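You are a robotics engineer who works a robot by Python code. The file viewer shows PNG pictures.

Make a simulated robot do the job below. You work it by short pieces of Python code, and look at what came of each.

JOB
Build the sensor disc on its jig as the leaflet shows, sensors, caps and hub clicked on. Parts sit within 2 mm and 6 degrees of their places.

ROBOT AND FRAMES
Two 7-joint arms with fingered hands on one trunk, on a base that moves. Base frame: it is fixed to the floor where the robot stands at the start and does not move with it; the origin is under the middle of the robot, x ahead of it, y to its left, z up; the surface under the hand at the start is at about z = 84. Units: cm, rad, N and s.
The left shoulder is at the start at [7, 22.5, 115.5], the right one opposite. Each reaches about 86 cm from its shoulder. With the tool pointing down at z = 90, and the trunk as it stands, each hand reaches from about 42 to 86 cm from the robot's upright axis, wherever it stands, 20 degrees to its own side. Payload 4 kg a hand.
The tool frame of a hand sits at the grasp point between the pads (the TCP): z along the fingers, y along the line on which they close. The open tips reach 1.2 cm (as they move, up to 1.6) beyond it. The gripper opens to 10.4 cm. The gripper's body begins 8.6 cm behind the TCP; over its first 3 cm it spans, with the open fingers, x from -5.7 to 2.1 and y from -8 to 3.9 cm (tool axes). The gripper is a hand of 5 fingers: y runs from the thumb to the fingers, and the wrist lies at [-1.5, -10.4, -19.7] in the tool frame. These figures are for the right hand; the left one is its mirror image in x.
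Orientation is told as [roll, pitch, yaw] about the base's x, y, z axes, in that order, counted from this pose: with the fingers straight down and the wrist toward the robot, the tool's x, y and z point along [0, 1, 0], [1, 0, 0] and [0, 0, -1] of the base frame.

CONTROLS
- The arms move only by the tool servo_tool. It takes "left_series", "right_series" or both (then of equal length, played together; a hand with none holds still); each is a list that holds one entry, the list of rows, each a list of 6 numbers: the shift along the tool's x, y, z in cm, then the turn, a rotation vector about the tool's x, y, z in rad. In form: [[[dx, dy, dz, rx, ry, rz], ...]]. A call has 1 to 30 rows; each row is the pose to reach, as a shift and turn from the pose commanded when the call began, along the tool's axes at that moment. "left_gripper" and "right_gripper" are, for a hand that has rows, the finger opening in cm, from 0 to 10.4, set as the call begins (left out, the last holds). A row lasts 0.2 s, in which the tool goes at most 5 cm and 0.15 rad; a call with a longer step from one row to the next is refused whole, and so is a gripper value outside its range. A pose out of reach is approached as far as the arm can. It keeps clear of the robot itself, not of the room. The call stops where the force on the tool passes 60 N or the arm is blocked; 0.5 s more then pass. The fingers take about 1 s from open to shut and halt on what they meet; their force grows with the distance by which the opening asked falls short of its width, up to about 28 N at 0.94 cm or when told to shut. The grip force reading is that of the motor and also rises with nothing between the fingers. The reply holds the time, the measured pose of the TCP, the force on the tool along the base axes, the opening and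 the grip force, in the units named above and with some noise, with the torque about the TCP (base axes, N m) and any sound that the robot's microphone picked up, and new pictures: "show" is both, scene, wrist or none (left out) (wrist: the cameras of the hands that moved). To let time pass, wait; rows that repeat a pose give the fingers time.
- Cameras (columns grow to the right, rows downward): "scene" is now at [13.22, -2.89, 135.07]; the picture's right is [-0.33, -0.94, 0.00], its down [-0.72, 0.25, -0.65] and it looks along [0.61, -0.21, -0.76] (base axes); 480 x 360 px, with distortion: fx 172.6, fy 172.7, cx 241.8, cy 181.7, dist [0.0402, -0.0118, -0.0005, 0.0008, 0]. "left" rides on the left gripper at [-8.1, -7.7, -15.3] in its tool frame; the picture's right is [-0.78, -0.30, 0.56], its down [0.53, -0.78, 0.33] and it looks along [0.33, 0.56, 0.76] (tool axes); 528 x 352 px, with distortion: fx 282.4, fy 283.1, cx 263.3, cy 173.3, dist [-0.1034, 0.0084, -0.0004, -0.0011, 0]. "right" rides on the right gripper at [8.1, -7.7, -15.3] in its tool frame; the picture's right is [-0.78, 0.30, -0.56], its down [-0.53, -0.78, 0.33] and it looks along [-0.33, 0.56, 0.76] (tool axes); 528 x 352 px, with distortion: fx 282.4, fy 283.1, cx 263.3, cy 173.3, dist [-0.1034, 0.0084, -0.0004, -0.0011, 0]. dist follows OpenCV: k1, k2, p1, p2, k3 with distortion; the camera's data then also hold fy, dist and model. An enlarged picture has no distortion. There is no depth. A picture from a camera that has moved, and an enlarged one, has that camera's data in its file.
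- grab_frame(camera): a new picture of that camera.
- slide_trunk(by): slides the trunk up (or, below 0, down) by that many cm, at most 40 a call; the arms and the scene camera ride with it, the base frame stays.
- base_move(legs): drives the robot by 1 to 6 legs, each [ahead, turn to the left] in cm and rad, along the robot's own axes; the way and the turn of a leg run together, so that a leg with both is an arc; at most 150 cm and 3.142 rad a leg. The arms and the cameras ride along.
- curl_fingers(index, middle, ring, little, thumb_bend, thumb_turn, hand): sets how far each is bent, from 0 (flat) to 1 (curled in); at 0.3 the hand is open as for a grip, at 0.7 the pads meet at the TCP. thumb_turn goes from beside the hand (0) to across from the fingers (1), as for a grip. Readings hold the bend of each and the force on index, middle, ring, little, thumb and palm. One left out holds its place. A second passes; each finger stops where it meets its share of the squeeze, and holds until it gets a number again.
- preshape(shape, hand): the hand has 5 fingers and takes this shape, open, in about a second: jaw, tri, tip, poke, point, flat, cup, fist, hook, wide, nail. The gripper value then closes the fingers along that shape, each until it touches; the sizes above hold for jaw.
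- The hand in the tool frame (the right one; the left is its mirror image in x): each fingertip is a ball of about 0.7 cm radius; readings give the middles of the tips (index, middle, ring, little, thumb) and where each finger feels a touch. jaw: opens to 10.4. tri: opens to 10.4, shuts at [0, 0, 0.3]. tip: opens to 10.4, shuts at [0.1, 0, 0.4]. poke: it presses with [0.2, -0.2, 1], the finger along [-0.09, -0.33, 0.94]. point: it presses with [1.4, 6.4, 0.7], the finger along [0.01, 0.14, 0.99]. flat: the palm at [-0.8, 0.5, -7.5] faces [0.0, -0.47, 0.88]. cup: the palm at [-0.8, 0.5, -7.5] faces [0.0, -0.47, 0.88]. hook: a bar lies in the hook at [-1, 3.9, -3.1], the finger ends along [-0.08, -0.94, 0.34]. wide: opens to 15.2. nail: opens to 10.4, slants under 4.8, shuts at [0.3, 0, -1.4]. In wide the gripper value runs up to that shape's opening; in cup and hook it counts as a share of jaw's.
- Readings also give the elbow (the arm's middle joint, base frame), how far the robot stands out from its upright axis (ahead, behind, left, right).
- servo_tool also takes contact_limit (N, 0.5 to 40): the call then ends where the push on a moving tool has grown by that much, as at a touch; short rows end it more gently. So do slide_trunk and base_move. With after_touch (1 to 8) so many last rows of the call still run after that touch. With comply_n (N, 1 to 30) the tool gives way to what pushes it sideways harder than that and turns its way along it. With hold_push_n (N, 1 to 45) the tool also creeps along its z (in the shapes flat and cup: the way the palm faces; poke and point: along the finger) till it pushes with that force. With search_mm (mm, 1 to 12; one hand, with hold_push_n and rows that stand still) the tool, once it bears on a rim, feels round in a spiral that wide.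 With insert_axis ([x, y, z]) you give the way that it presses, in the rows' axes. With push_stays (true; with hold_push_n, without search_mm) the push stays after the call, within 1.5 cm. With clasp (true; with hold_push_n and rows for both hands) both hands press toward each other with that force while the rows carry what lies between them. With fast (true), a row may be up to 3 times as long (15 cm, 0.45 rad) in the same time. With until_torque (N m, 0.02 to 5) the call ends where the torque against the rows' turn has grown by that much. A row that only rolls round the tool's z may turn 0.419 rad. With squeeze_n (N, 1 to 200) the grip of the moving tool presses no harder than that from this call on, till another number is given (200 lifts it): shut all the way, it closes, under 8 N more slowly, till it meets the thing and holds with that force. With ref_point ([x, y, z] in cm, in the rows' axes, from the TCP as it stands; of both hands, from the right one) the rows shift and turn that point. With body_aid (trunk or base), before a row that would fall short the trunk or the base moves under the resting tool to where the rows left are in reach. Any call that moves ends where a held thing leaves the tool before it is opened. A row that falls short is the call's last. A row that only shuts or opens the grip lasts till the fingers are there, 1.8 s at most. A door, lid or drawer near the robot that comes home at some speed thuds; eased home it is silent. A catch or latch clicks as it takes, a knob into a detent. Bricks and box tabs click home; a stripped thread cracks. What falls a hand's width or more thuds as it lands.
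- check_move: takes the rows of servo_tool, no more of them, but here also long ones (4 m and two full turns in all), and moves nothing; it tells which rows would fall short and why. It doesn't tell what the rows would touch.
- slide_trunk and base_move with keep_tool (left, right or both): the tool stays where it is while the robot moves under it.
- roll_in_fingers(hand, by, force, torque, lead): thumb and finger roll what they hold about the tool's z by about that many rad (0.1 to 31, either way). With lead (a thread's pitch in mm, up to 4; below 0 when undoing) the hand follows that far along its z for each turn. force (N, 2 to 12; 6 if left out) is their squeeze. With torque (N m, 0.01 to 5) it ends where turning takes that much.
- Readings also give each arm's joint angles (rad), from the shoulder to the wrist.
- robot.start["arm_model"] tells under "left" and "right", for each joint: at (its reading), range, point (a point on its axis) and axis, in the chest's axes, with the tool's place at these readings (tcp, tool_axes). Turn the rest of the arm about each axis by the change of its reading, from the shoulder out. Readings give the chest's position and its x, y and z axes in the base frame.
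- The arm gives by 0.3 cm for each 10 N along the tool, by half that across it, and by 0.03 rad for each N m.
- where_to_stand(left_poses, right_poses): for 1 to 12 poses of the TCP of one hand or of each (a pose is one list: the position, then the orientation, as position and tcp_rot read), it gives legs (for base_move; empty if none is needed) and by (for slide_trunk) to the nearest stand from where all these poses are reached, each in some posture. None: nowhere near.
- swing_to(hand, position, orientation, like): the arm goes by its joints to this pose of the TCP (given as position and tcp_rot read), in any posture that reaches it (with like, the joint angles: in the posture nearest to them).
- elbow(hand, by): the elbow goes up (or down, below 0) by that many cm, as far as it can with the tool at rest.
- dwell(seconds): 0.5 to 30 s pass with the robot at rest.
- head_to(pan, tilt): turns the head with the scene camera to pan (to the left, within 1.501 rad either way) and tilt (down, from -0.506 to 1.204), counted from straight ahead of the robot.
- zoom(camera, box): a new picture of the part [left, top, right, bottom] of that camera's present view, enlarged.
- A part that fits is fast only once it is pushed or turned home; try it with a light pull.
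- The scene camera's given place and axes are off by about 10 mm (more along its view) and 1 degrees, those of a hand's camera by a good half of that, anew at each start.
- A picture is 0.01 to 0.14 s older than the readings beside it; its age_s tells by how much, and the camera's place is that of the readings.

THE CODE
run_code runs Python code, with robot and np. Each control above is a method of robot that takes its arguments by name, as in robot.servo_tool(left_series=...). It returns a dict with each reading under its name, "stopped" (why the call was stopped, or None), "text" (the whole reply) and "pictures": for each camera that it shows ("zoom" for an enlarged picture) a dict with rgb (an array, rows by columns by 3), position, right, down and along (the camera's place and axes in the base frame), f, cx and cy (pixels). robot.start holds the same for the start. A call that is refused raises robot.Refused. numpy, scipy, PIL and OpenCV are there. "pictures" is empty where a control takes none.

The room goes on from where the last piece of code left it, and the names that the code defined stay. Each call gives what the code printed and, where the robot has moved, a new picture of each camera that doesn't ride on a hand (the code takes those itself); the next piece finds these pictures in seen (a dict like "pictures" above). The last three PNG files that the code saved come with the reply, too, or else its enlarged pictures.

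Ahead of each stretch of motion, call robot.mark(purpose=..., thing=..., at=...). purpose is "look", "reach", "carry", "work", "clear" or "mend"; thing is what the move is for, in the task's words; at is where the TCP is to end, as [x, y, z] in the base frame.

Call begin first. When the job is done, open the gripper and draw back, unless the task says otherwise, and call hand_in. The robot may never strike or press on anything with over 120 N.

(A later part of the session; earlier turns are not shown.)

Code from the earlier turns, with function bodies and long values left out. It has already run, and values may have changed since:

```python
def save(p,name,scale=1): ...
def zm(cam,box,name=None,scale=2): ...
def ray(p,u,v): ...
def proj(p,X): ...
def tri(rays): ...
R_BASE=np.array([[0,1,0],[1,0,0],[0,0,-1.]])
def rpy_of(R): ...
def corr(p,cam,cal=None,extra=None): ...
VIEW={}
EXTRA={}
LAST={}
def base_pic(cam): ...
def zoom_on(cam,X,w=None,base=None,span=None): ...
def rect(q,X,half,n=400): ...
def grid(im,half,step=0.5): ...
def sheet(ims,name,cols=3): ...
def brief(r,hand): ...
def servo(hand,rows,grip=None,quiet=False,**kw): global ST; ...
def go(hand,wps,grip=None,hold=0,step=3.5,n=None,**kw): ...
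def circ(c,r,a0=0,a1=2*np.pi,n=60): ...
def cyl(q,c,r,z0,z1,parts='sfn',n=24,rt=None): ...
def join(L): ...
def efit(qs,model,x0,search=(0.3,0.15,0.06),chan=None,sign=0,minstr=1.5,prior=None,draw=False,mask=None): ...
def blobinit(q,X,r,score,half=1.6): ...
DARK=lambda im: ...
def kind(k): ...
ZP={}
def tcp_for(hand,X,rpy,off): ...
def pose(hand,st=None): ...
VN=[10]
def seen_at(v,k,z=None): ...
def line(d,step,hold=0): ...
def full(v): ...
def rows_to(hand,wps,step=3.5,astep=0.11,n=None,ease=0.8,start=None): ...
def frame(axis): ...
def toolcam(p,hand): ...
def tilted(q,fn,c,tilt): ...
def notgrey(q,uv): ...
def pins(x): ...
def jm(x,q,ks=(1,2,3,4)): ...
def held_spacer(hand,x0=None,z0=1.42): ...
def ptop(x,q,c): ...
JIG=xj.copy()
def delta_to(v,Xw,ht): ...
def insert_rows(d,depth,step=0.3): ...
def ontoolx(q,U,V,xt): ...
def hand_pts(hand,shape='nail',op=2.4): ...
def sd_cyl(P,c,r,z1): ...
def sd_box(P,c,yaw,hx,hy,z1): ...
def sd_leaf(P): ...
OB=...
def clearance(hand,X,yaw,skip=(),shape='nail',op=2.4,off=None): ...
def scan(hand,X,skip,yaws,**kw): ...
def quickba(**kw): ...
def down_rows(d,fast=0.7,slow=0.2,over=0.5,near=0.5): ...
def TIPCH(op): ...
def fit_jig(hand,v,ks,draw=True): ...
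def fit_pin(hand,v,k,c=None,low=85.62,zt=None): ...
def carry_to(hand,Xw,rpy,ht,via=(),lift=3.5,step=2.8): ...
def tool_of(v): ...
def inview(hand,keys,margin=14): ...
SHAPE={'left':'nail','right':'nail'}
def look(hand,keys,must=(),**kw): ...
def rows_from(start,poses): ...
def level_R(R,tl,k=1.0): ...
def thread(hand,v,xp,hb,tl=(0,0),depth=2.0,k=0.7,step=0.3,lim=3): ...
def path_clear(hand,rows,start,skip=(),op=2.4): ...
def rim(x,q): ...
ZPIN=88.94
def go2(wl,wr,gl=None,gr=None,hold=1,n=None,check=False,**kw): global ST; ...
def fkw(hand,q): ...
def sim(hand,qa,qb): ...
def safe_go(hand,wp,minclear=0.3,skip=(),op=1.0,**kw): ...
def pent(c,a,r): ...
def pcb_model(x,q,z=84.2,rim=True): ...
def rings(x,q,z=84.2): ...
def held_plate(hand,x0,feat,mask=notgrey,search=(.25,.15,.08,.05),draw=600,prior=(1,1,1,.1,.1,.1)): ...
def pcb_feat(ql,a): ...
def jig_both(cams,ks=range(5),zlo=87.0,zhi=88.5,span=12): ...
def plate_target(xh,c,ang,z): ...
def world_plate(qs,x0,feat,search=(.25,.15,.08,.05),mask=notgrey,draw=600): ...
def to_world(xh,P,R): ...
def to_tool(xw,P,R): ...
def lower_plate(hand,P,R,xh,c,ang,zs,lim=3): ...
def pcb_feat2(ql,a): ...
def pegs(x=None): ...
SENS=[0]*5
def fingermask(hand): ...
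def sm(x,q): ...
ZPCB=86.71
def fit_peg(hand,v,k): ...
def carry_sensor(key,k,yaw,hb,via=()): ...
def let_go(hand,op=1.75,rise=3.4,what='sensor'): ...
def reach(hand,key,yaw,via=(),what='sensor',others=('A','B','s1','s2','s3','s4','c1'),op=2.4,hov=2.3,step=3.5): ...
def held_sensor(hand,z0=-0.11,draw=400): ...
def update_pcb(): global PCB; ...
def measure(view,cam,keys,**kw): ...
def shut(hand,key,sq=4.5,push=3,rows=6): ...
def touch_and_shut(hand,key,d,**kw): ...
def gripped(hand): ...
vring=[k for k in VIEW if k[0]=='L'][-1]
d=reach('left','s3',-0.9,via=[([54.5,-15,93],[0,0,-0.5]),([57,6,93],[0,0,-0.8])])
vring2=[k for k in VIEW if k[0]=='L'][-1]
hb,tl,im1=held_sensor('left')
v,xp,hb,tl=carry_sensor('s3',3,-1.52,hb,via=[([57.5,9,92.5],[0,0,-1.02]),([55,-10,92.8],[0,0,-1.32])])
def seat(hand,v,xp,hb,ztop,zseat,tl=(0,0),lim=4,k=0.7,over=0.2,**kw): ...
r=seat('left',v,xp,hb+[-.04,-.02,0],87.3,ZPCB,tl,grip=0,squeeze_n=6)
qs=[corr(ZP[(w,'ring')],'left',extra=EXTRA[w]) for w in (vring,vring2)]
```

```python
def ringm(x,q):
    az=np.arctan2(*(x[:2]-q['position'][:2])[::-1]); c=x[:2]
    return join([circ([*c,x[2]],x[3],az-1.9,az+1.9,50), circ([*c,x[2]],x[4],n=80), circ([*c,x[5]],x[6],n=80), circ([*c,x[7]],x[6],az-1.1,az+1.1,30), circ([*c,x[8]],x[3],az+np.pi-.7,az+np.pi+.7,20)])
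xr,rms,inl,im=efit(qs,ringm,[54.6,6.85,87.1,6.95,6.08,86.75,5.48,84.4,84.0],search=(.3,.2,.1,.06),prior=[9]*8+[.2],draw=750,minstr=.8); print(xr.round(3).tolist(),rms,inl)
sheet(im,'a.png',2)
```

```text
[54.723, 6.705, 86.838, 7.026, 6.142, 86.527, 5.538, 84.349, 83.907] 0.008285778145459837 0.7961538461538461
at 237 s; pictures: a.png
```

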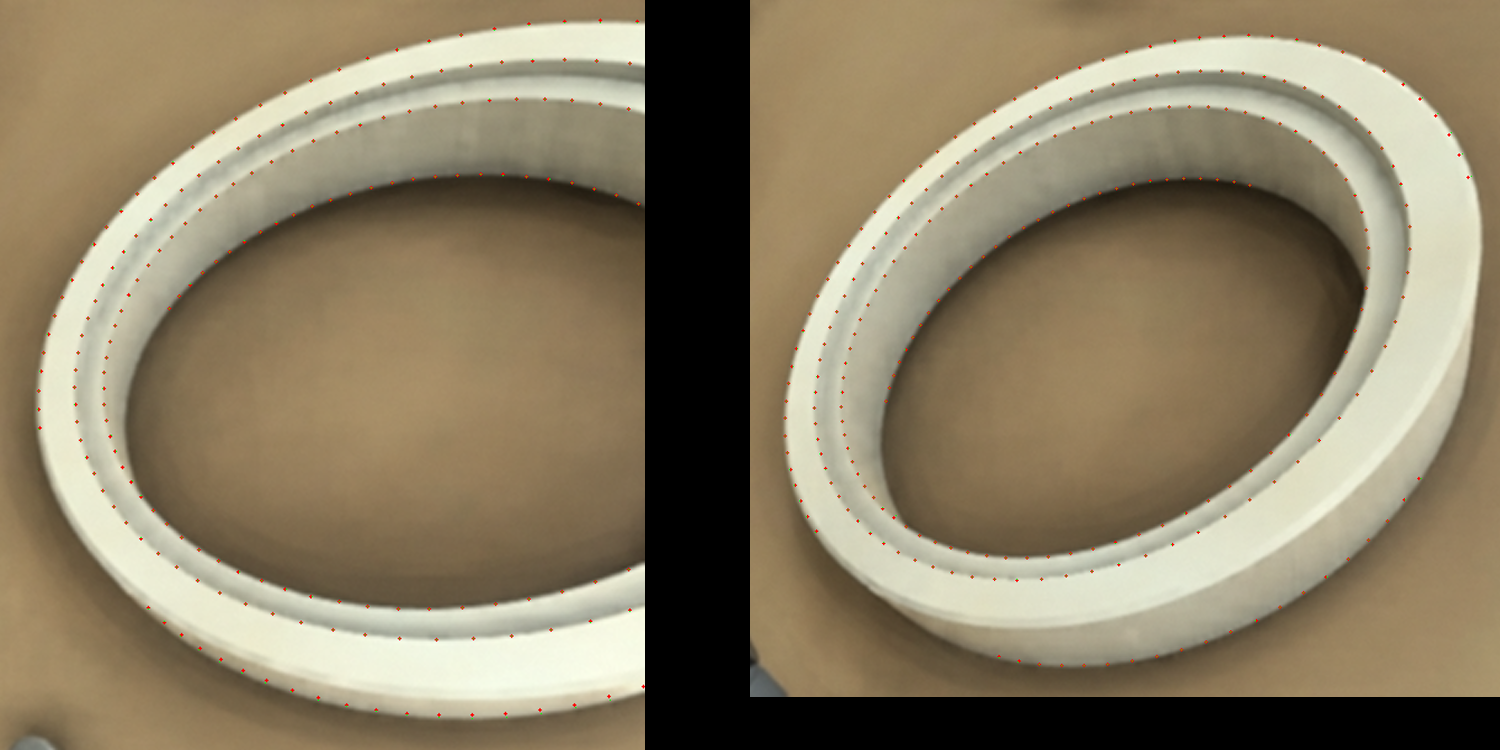

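```python
RING=xr.copy(); OB['ring']=lambda P:sd_cyl(P,RING[:2],7.1,86.9)
robot.mark(purpose='reach',thing='housing ring',at=[54.7,6.9,84.2])
rpy=[0,0,-0.5]
r=safe_go('left',[([53.8,-12,93],[0,0,-1.05]),([54.7,6.8,92],rpy)],hold=0)
ST=robot.preshape(shape='wide',hand='left'); brief(ST,'left'); print(ST['left_fingertips'],ST['left_bend'])
save(base_pic('left'),'a.png',2); base_pic('scene'); save(zoom_on('scene',[54.7,6.8,92],w=130),'b.png',2)
im=update_pcb() if False else None
save(zoom_on('scene',[*JIG[:2],87]),'c.png',2)
```

```text
14 rows; least clearance (2.2, 'P4', 1)
t 240.3 left [54.94, 6.65, 92.12] [-0.005, 0.004, -0.497] F [-0.5, -0.4, -1.1] T [-0.01, 0.01, 0.0] open 1.72 grip 0.0 ff [0.0, 0.0, 0.0, 0.0, 0.0, 0.1] stopped None
    left joints allow a turn about the tool's z of: [3.142, -2.618]
t 241.2 left [54.92, 6.66, 91.97] [-0.004, 0.004, -0.5] F [-1.6, 0.4, 0.2] T [-0.02, 0.0, 0.0] open 14.88 grip 0.0 ff [0.1, 0.0, 0.0, 0.0, 0.0, 0.0] stopped None
[[-0.63, 7.99, -1.31], [1.15, 8.08, -1.2], [2.81, 7.49, -1.24], [4.59, 6.84, -2.77], [0.07, -8.14, -1.28]] [0.16, 0.18, 0.2, 0.16, 0.0, 1.0]
at 241 s; pictures: scene, a.png, b.png, c.png
```

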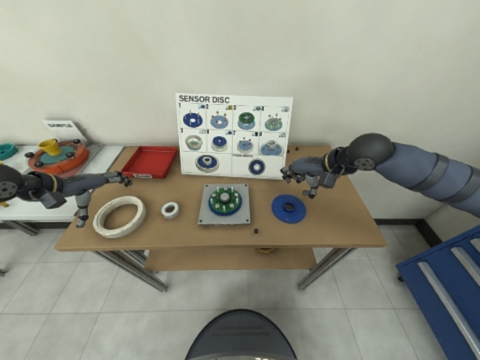

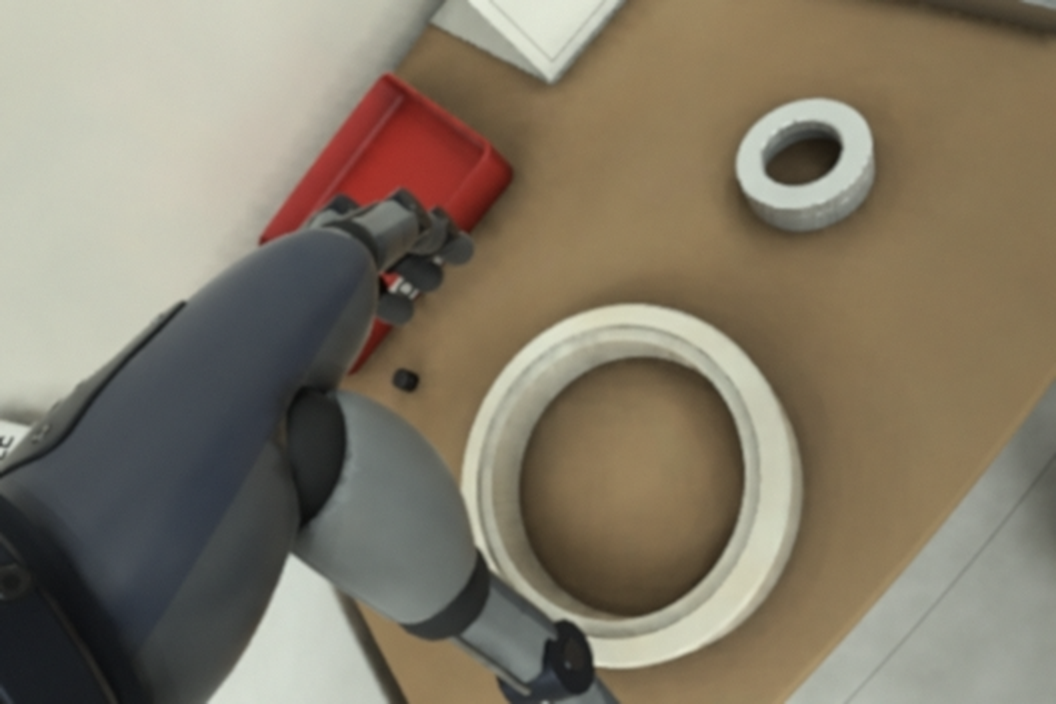

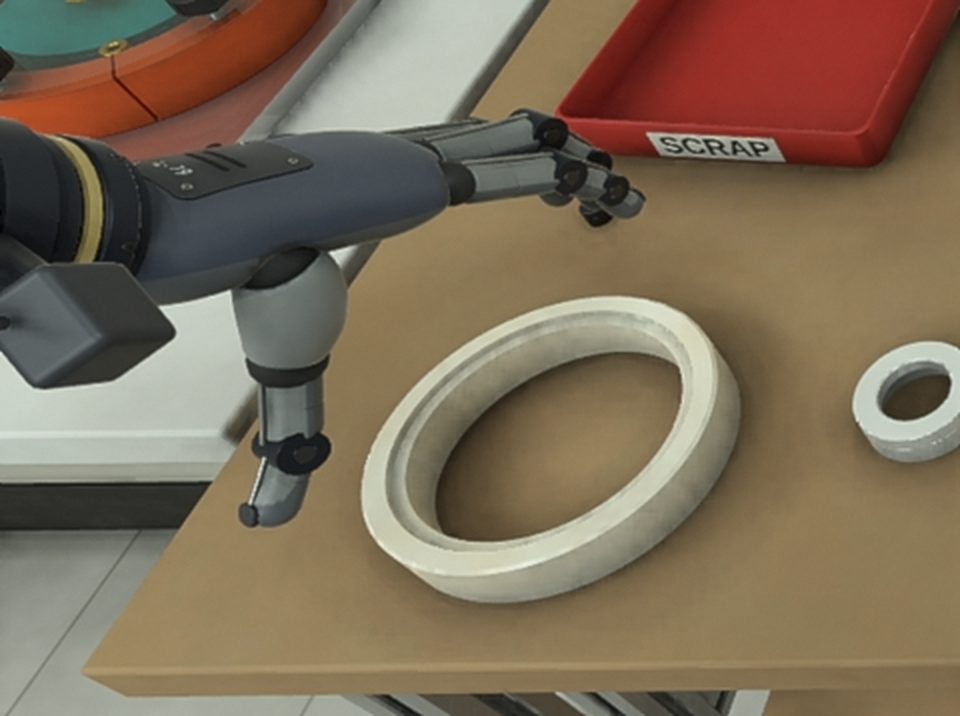

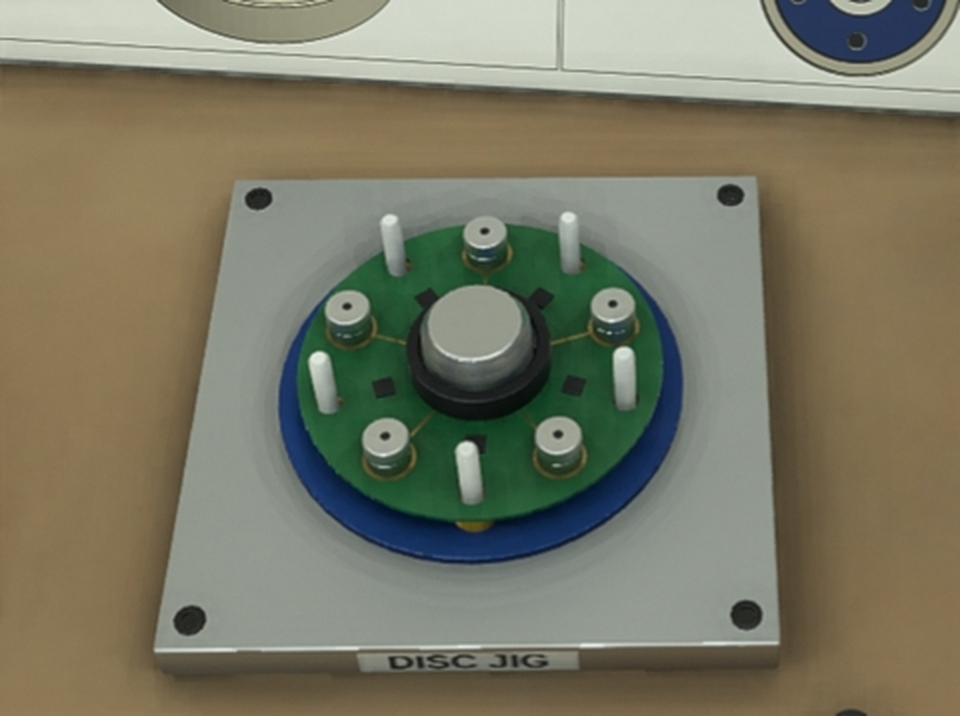

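```python
Pt,Rt=pose('left'); ps=zoom_on('scene',[54.7,6.8,92],w=130); qs_=corr(ps,'scene'); ql=corr(LAST['left'],'left')
print('thumb IP',Rt.T@(tri([ray(qs_,305/2,453/2),ray(ql,570/2,655/2)])[0]-Pt))
print('index DIP',Rt.T@(tri([ray(qs_,617/2,190/2),ray(ql,441/2,222/2)])[0]-Pt),'PIP',Rt.T@(tri([ray(qs_,572/2,177/2),ray(ql,404/2,197/2)])[0]-Pt))
print('thumb nail',ontoolx(qs_,247,515,0),'MCP',ontoolx(qs_,290,372,0),ontoolx(qs_,305,453,-.7),ontoolx(qs_,617,190,-1.3),ontoolx(qs_,572,177,-1.35))
save(zoom_on('scene',Pt+Rt@[0,-7,-2.5]),'a.png',2); save(zoom_on('scene',Pt+Rt@[0,7,-2.5]),'b.png',2)
base_pic('right'); save(LAST['right'],'c.png',1)
```

```text
thumb IP [-0.61 -6.54 -2.57]
index DIP [-1.21  7.65 -2.65] PIP [-1.84  6.2  -5.33]
thumb nail [ 0.   -8.98 -1.71] MCP [ 0.   -4.85 -5.11] [-0.7  -6.58 -2.65] [-1.3   7.58 -2.56] [-1.35  6.39 -4.62]
at 241 s; pictures: a.png, b.png, c.png
```

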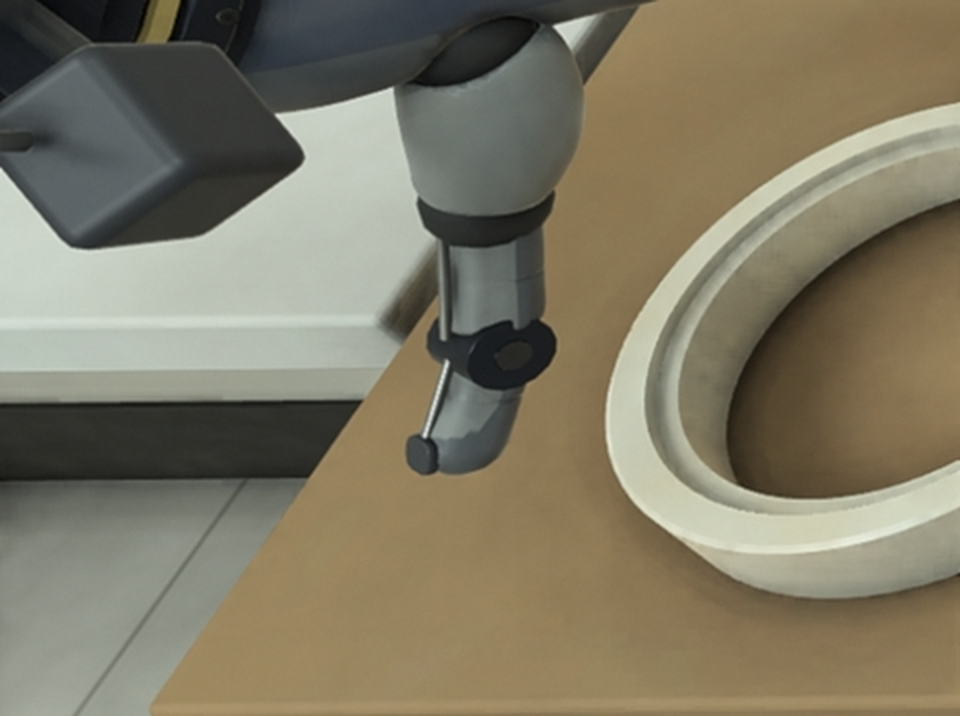

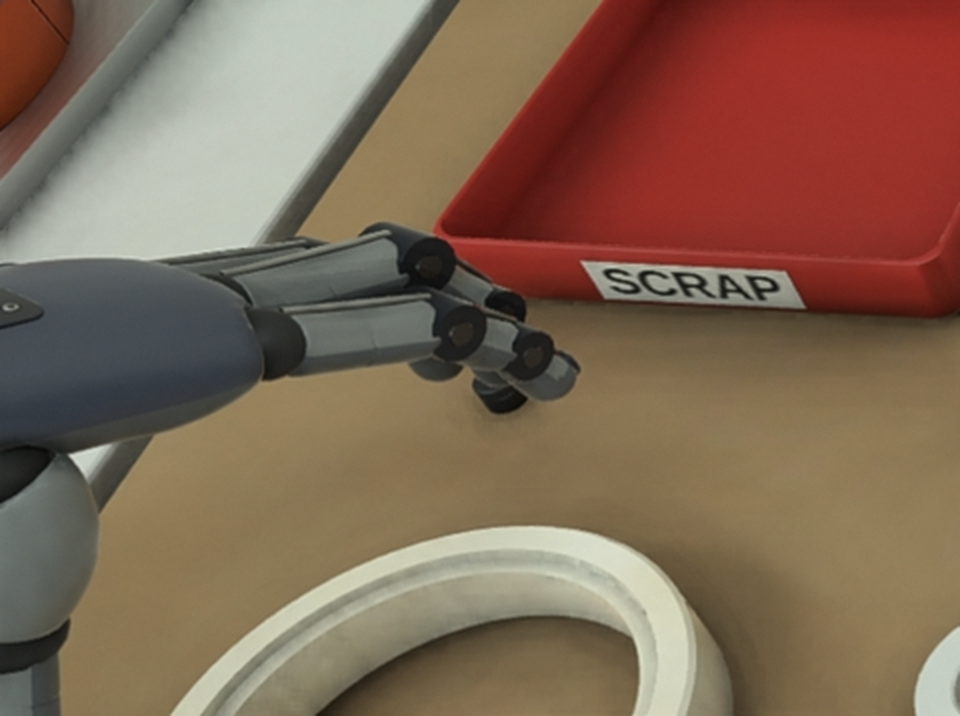

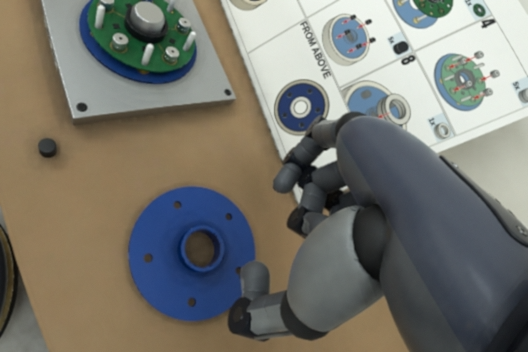

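```python
ZP[('L_w','ring')]=zoom_on('left',[*RING[:2],86],span=15.5); q=corr(ZP[('L_w','ring')],'left')
def ring_feat(ql,a=0):
    az=np.arctan2(*(-ql['position'][:2])[::-1]); D=np.linalg.norm(ql['position'][:2])
    L=[circ([0,0,0],RING[3],az-1.9,az+1.9,50),circ([0,0,0],RING[4],n=90),circ([0,0,-.31],RING[6],n=90),circ([0,0,-2.49],RING[6],az-1.1,az+1.1,30)]
    return join(L)
xg,im=world_plate([q],[*RING[:2],86.86,0,0,0],ring_feat,mask=notgrey,search=(.3,.15,.08,.05)); sheet(im,'a.png',1)
ST=robot.preshape(shape='tri',hand='left'); SHAPE['left']='tip'
az=-0.465; rpy=[0,0,az]; W=np.r_[xg[:2]+6.3*np.array([np.cos(az),np.sin(az)]),86.05]
robot.mark(purpose='reach',thing='housing ring',at=[60.3,3.9,86.4])
h=tcp_for('left',W+[0,0,2.6],rpy,[0,-0.05,0.35])
r=go('left',[(h+[-.5,.25,1.6],rpy),(h,rpy)],grip=3.4,step=1.6,hold=1); print(r['left_fingertips'])
save(base_pic('left'),'b.png',2); base_pic('scene'); save(zoom_on('scene',W+[0,0,2]),'c.png',2)
```

```text
world plate [54.811, 6.688, 86.848, 0.0, -0.001, -0.002] rms 0.006 inl 0.85
t 244.0 left [60.35, 3.82, 88.9] [0.0, 0.002, -0.463] F [-0.3, 0.1, 0.1] T [0.0, -0.02, 0.01] open 3.37 grip 0.2 ff [0.0, 0.1, 0.0, 0.0, 0.0, 0.1] stopped None
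    left joints allow a turn about the tool's z of: [2.967, -2.793]
[[-0.89, 2.4, 0.45], [0.87, 2.36, 0.42], [2.45, -0.65, -5.47], [3.57, -0.9, -6.12], [0.07, -2.57, 0.23]]
at 244 s; pictures: scene, a.png, b.png, c.png
```

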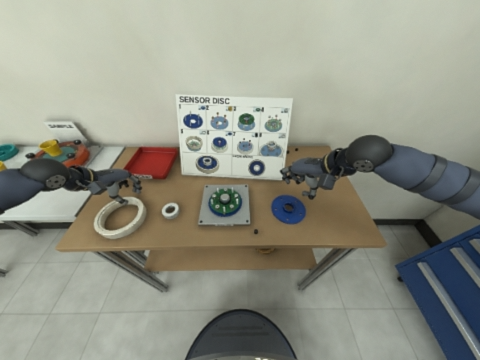

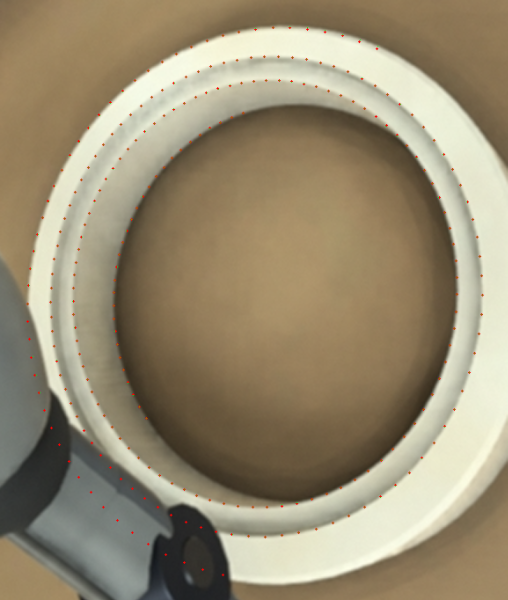

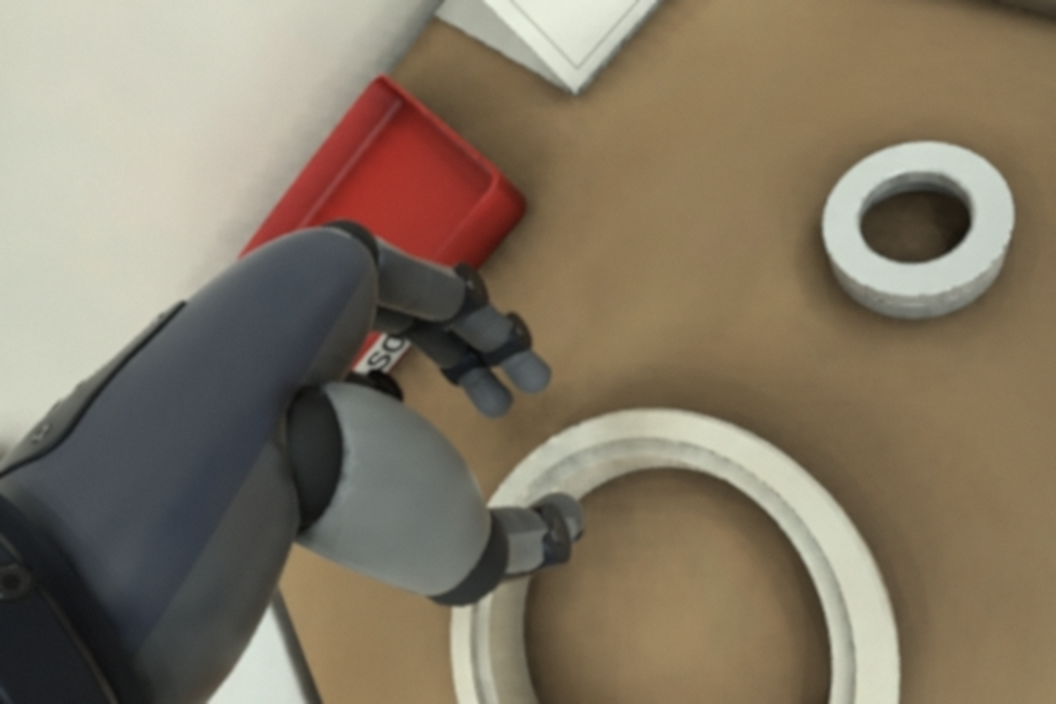

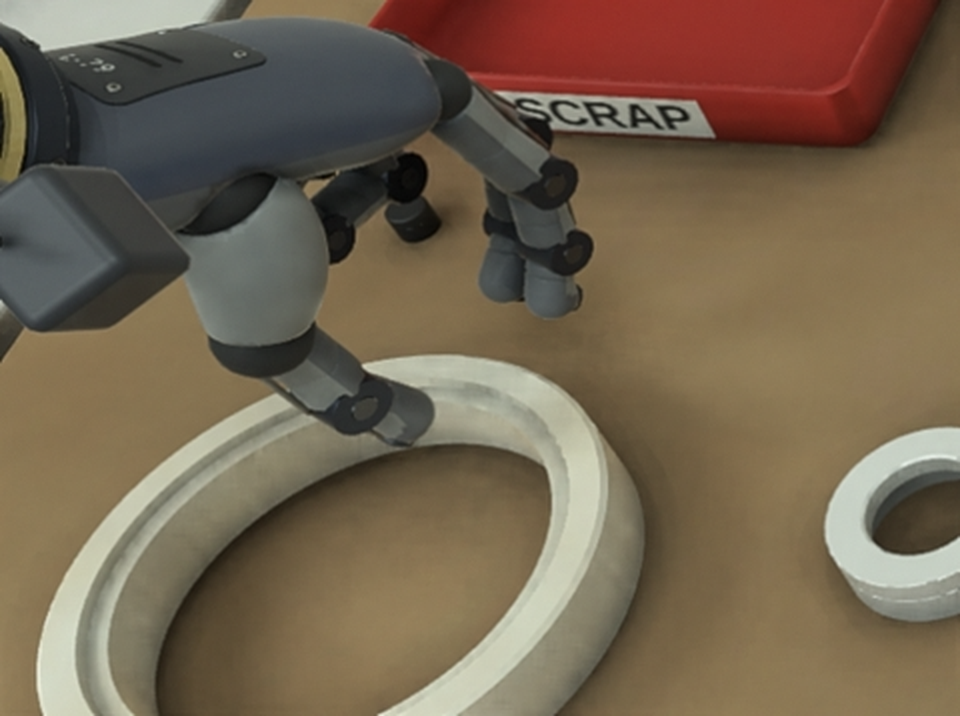

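```python
P_,R_=pose('left'); tg=tcp_for('left',W-[0,0,.1],rpy,[0,-0.08,0.35])
r=go('left',[(tg,rpy)],step=0.9,contact_limit=4,quiet=True); print(r['stopped'])
r=servo('left',[[0]*6]*4,grip=0,squeeze_n=24); print(r['left_fingertips'])
def held_ring(x0,draw=600):
    P,R=pose('left'); p=zm('left',[200,150,503,352]); p['cam']='left'; q=toolcam(p,'left')
    def model(x,q): return tilted(q,lambda ql:ring_feat(ql),np.array(x[:3]),x[3:5])
    x,rms,inl,im=efit(q,model,x0,search=(.4,.3,.15,.08,.05),prior=[1,1,1,.2,.2],draw=draw,mask=notgrey)
    print('ring in hand',x.round(3).tolist(),'rms %.3f inl %.2f'%(rms,inl)); return x,im
P_,R_=pose('left'); c=(R_@R_BASE).T@(np.r_[xg[:2],86.85]-P_)
xr0,im=held_ring([*c,0,0]); sheet(im,'a.png',1)
robot.mark(purpose='carry',thing='housing ring',at=[61.7,-30.5,87.8])
r=servo('left',[[0,0,-z,0,0,0] for z in (.3,.8,1.4,2.0,2.5,2.8,2.8,2.8)]); print(r['left_fingertips'])
save(base_pic('left'),'b.png',2); base_pic('scene'); save(zoom_on('scene',[*xg[:2],88],w=110),'c.png',2)
```

```text
None
t 247.8 left [60.57, 3.95, 86.35] [0.0, 0.0, -0.463] F [0.5, -1.2, -0.7] T [-0.02, -0.02, 0.0] open 0.73 grip 24.1 ff [12.1, 9.4, 0.0, 0.0, 22.1, 0.0] stopped None
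    left_mean force: [0.07, -0.29, 0.14] | left_touch: [[-0.72, 0.68, 0.44], [1.11, 0.61, 0.41], -, -, [0.12, -0.84, 0.29]] | right_mean force: [-0.04, 0.1, -0.17] | left joints allow a turn about the tool's z of: [2.967, -2.793]
[[-0.83, 1.12, 0.42], [1.14, 0.98, 0.36], [2.54, -0.64, -6.44], [3.75, -0.65, -6.97], [0.16, -1.25, 0.26]]
ring in hand [-6.427, -0.028, 0.462, -0.002, -0.001] rms 0.010 inl 0.45
t 249.5 left [60.65, 3.91, 89.12] [0.0, -0.002, -0.463] F [0.0, -0.7, -1.5] T [-0.05, -0.09, 0.01] open 0.69 grip 23.4 ff [12.1, 10.3, 0.0, 0.0, 22.4, 0.1] stopped None
    left_mean force: [-0.3, 0.0, -1.42] | left_touch: [[-0.58, 0.53, 0.4], [1.13, 0.5, 0.4], -, -, [0.1, -0.82, 0.25]] | right_mean force: [0.01, 0.06, -0.07] | left joints allow a turn about the tool's z of: [2.967, -2.793]
[[-0.71, 0.93, 0.37], [1.15, 1.03, 0.32], [2.58, -0.4, -6.63], [3.76, -0.47, -7.1], [0.16, -1.25, 0.26]]
at 250 s; pictures: scene, a.png, b.png, c.png
```

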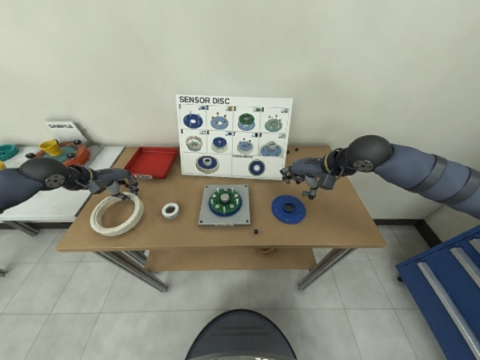

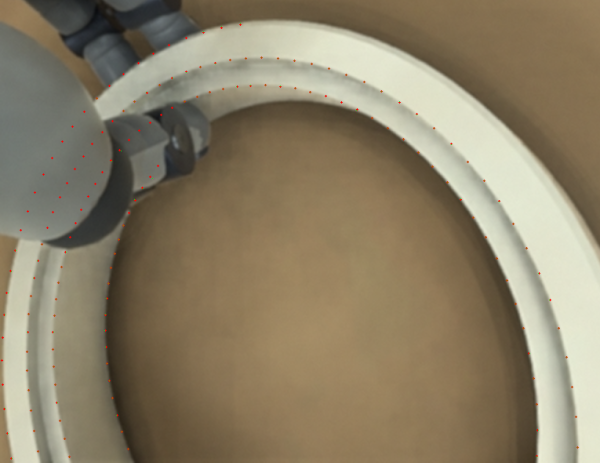

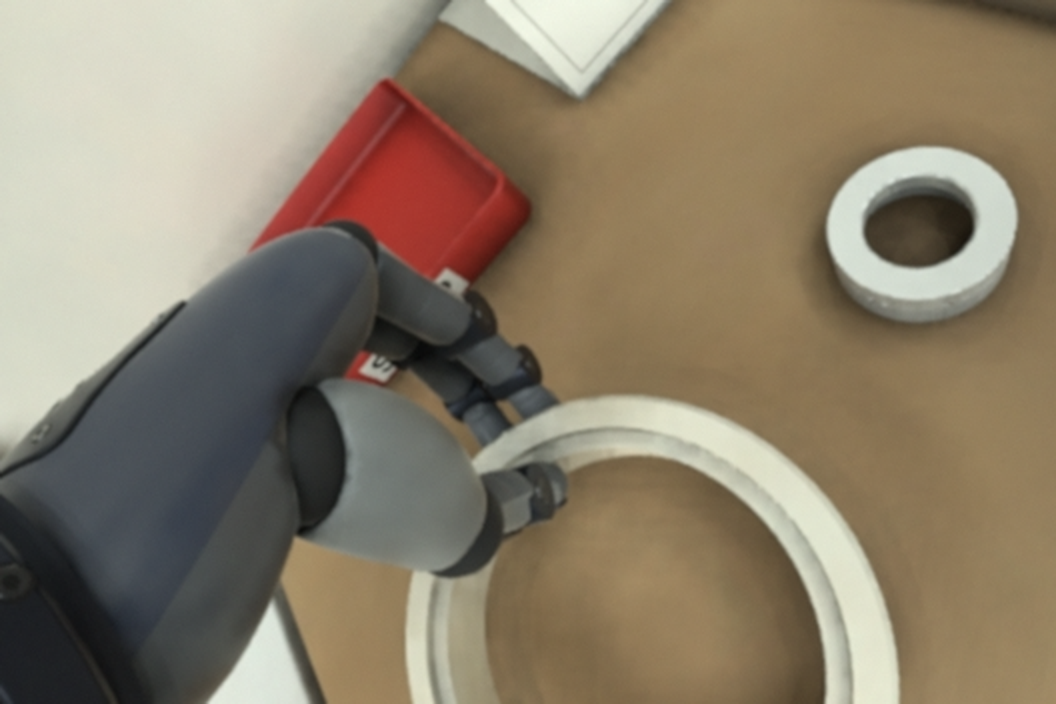

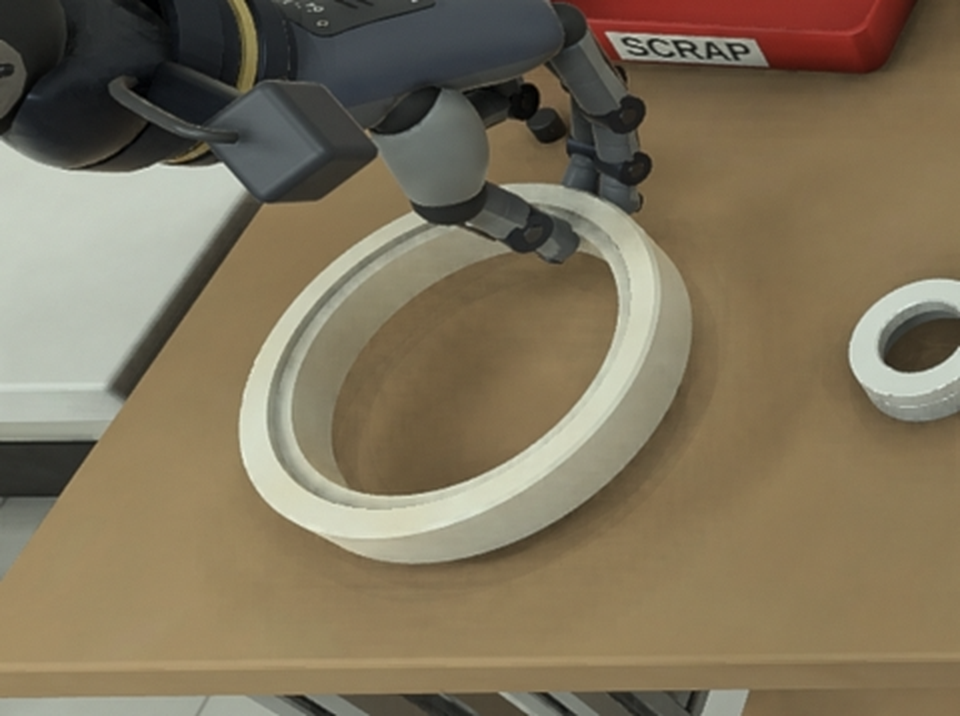

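```python
best=None
for t in (0,-.04,-.08,-.12):
    x0=xr0.copy(); x0[4]=t; x0[2]+=6.3*t
    x,im=held_ring(x0)
    if best is None: best=(x,im)
    xr1=x
sheet(im,'a.png',1)
def disc_centre():
    qs=[]
    base_pic('scene'); VN[0]+=1; vs='S%d'%VN[0]; measure(vs,'scene',['A','B','C','D'],quiet=True); qs.append(('scene',vs,zoom_on('scene',[*JIG[:2],86],span=12)))
    vr,_=look('right',['B','C','c2'],quiet=True); qs.append(('right',vr,zoom_on('right',[*JIG[:2],86],span=14))); quickba()
    qs=[corr(p,c,extra=EXTRA[w]) for c,w,p in qs]
    def m(x,q): return join([cyl(q,pins([*x,JIG[3]])[k],JIG[6],86.9,88.5,'s',n=20) for k in range(5)])
    x,rms,inl,im=efit(qs,m,JIG[:3],search=(.25,.15,.08,.05),prior=[.3,.3,.05],draw=500); print('pins',x.round(3).tolist(),rms,inl)
    dots=[]
    for k,g in enumerate(pegs()):
        rr=[]
        for q in qs:
            X=blobinit(q,np.array([*g,87.87]),.14,DARK,0.4); c=efit(q,lambda x,q:circ([x[0],x[1],87.87],.145,n=24),X[:2],search=(.07,.05))[0]; rr.append(ray(q,*proj(q,[*c,87.87])[0]))
        dots.append(tri(rr)[0]); print('sensor',k,dots[-1],'%.2f'%tri(rr)[1][0])
    print('board centre',np.mean(dots,0))
    return x,im
xj,im=disc_centre(); sheet(im,'b.png',2)
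```

```text
ring in hand [-6.509, -0.109, 0.22, 0.141, -0.027] rms 0.016 inl 0.26
ring in hand [-6.524, -0.052, -0.233, 0.031, -0.106] rms 0.007 inl 0.43
ring in hand [-6.525, -0.052, -0.232, 0.03, -0.107] rms 0.007 inl 0.43
ring in hand [-6.525, -0.052, -0.231, 0.03, -0.107] rms 0.007 inl 0.43
pins [56.03, -27.692, 0.523] 0.011942855998961827 0.83
sensor 0 [ 60.16 -28.18  87.81] 0.00
sensor 1 [ 56.91 -31.75  87.8 ] 0.01
sensor 2 [ 52.47 -29.78  87.86] 0.01
sensor 3 [ 53.03 -24.98  87.84] 0.01
sensor 4 [ 57.77 -23.99  87.81] 0.01
board centre [ 56.07 -27.74  87.83]
at 250 s; pictures: a.png, b.png
```

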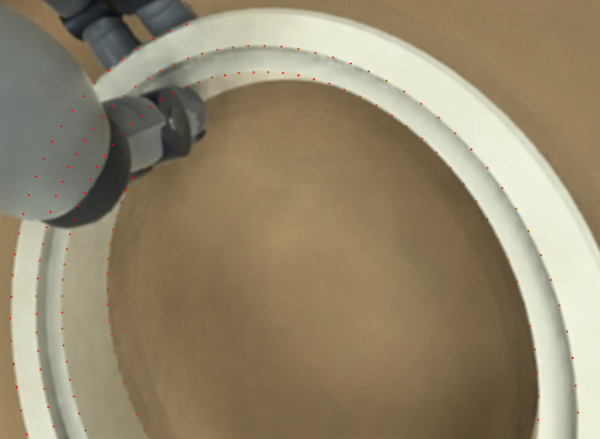

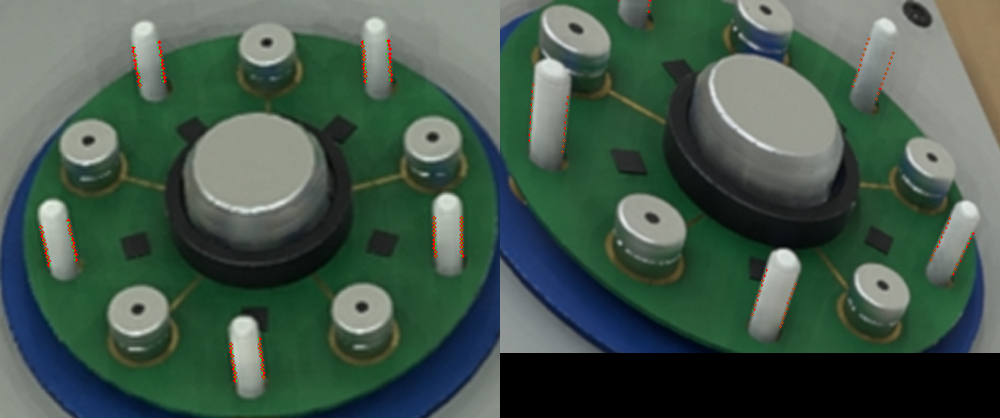

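```python
JIG[:3]=xj; OB.pop('ring')
xh=np.r_[xr1[:3],0,xr1[3:5]]
YR=-0.50
T,Rg=plate_target(xh,JIG[:2],YR,ZPIN+2.9+0.9); print(T,rpy_of(Rg))
T0,_=plate_target(xh,[54.9,5.5],YR,91.5); T1,_=plate_target(xh,[55.4,-9],YR,93.3); T2,_=plate_target(xh,[55.9,-22],YR,93.3)
r=safe_go('left',[(T0,Rg),(T1,Rg),(T2,Rg),(T,Rg)],step=2.2,hold=2,op=1.5)
assert r['stopped'] is None
xr2,im1=held_ring(xr1); xh=np.r_[xr2[:3],0,xr2[3:5]]
v,_=look('left',['A','B','C','D','c2','post'],quiet=True); vr,_=look('right',['B','C','c2'],quiet=True)
base_pic('scene'); VN[0]+=1; vs='S%d'%VN[0]; quickba()
P,R=tool_of(v); xw0=to_world(xh,P,R); print('from the hand camera',xw0.round(3).tolist())
save(LAST['left'],'b.png',2); pr_=zoom_on('right',xw0[:3]-[0,0,2],span=17); save(pr_,'c.png',2); sheet(im1,'a.png',1)
```

```text
[ 61.77 -30.77  92.27] [-0.03  0.11 -0.5 ]
22 rows; least clearance (2.58, 'P2', 22)
t 254.5 left [61.81, -30.92, 92.27] [-0.031, 0.112, -0.5] F [0.7, -0.6, -1.4] T [-0.06, -0.1, 0.02] open 0.68 grip 24.1 ff [11.6, 11.6, 0.1, 0.0, 23.4, 0.0] stopped None
    left_mean force: [-0.08, -0.25, -1.62] | left_touch: [[-0.59, 0.58, 0.36], [1.08, 0.6, 0.35], -, -, [0.18, -0.88, 0.28]] | right_mean force: [-0.58, -0.15, 0.09] | left joints allow a turn about the tool's z of: [2.094, -2.443]
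ring in hand [-6.521, 0.35, -0.249, 0.012, -0.109] rms 0.007 inl 0.39
from the hand camera [56.254, -27.397, 92.769, -0.499, -0.014, 0.01]
at 255 s; pictures: scene, b.png, c.png, a.png
```

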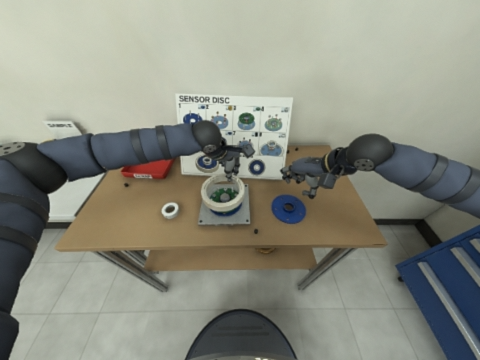

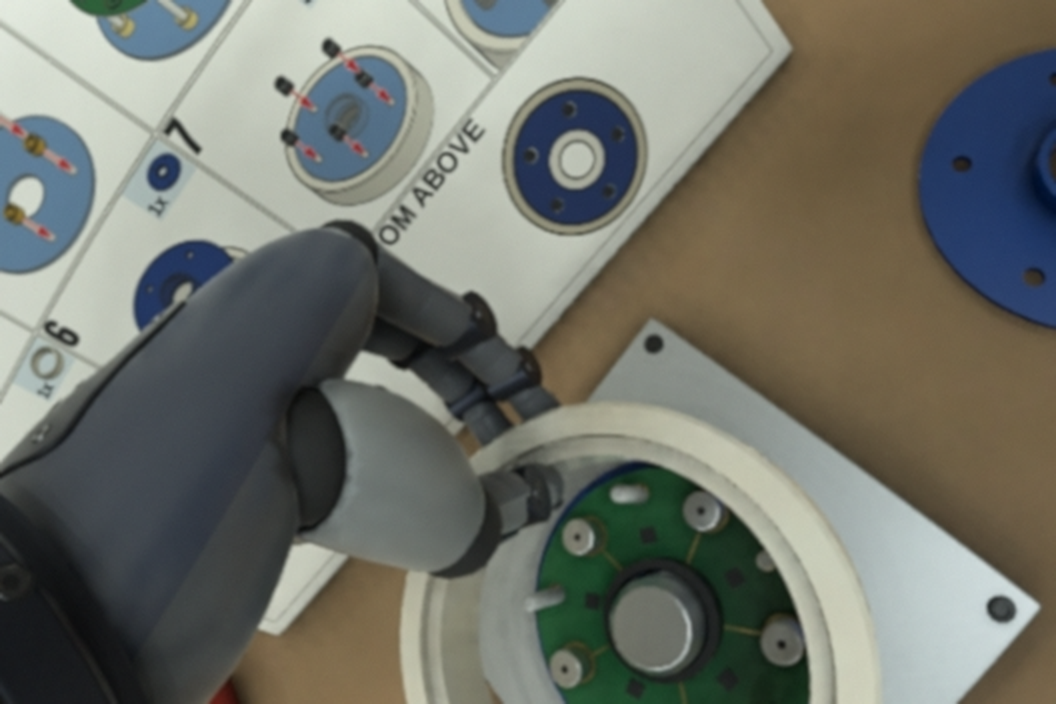

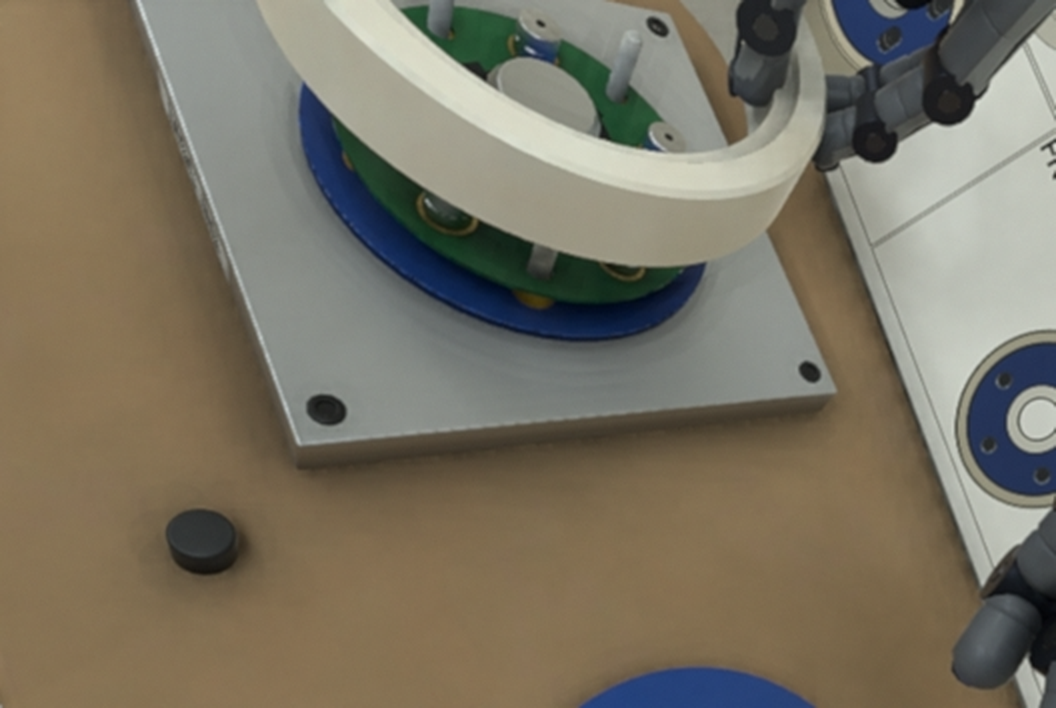

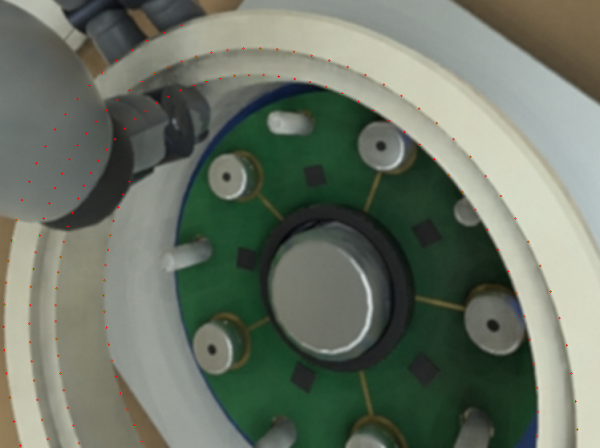

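```python
YR=-0.43
r=lower_plate('left',P,R,xh,JIG[:2],YR,[92.2,91.6,91.0,90.4,89.9,89.9],lim=4)
xr2,im1=held_ring(xr2); xh=np.r_[xr2[:3],0,xr2[3:5]]
v,_=look('left',['A','B','C','D','c2'],quiet=True); vr,_=look('right',['B','C','c2'],quiet=True); quickba()
P,R=tool_of(v); xw0=to_world(xh,P,R); print('from the hand camera',xw0.round(3).tolist())
pl_=zm('left',[200,150,503,352]); ql=corr(pl_,'left',extra=EXTRA[v]); pr_=zoom_on('right',xw0[:3]-[0,0,2],span=17)
def rf(ql,a):
    az=np.arctan2(*(-ql['position'][:2])[::-1]); return join([ring_feat(ql),circ([0,0,-2.9],RING[3]+.03,az+np.pi-.9,az+np.pi+.9,30)]) if np.linalg.norm(ql['position'][:2])>12 else ring_feat(ql)
xw,im=world_plate([ql,corr(pr_,'right',extra=EXTRA[vr])],xw0,rf,search=(.15,.1,.06,.04))
dots=[]
for g in pegs():
    X=blobinit(ql,np.array([*g,87.83]),.14,DARK,0.4); c,rms,inl,_=efit(ql,lambda x,q:circ([x[0],x[1],87.83],.145,n=24),X[:2],search=(.07,.05)); print(c,inl)
sheet(im,'a.png',2); save(LAST['left'],'b.png',2)
```

```text
t 256.3 left [61.87, -30.81, 89.23] [-0.017, 0.112, -0.43] F [-0.3, -0.2, -1.1] T [-0.02, -0.12, 0.0] open 0.68 grip 24.5 ff [12.0, 11.1, 0.0, 0.1, 23.3, 0.0] stopped None
    left_touch: [[-0.51, 0.58, 0.45], [1.09, 0.67, 0.39], -, -, [0.22, -0.9, 0.22]] | left joints allow a turn about the tool's z of: [2.269, -2.269]
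ring in hand [-6.527, 0.241, -0.274, 0.016, -0.113] rms 0.008 inl 0.31
from the hand camera [55.998, -27.817, 89.729, -0.429, 0.001, -0.001]
world plate [55.987, -27.812, 89.719, -0.429, -0.001, -0.004] rms 0.012 inl 0.25
[ 60.15 -28.18] 0.625
[ 56.92 -31.77] 1.0
[ 52.52 -29.76] 1.0
[ 53.38 -24.55] 0.0
[ 57.8  -24.03] 0.7083333333333334
at 256 s; pictures: scene, a.png, b.png
```

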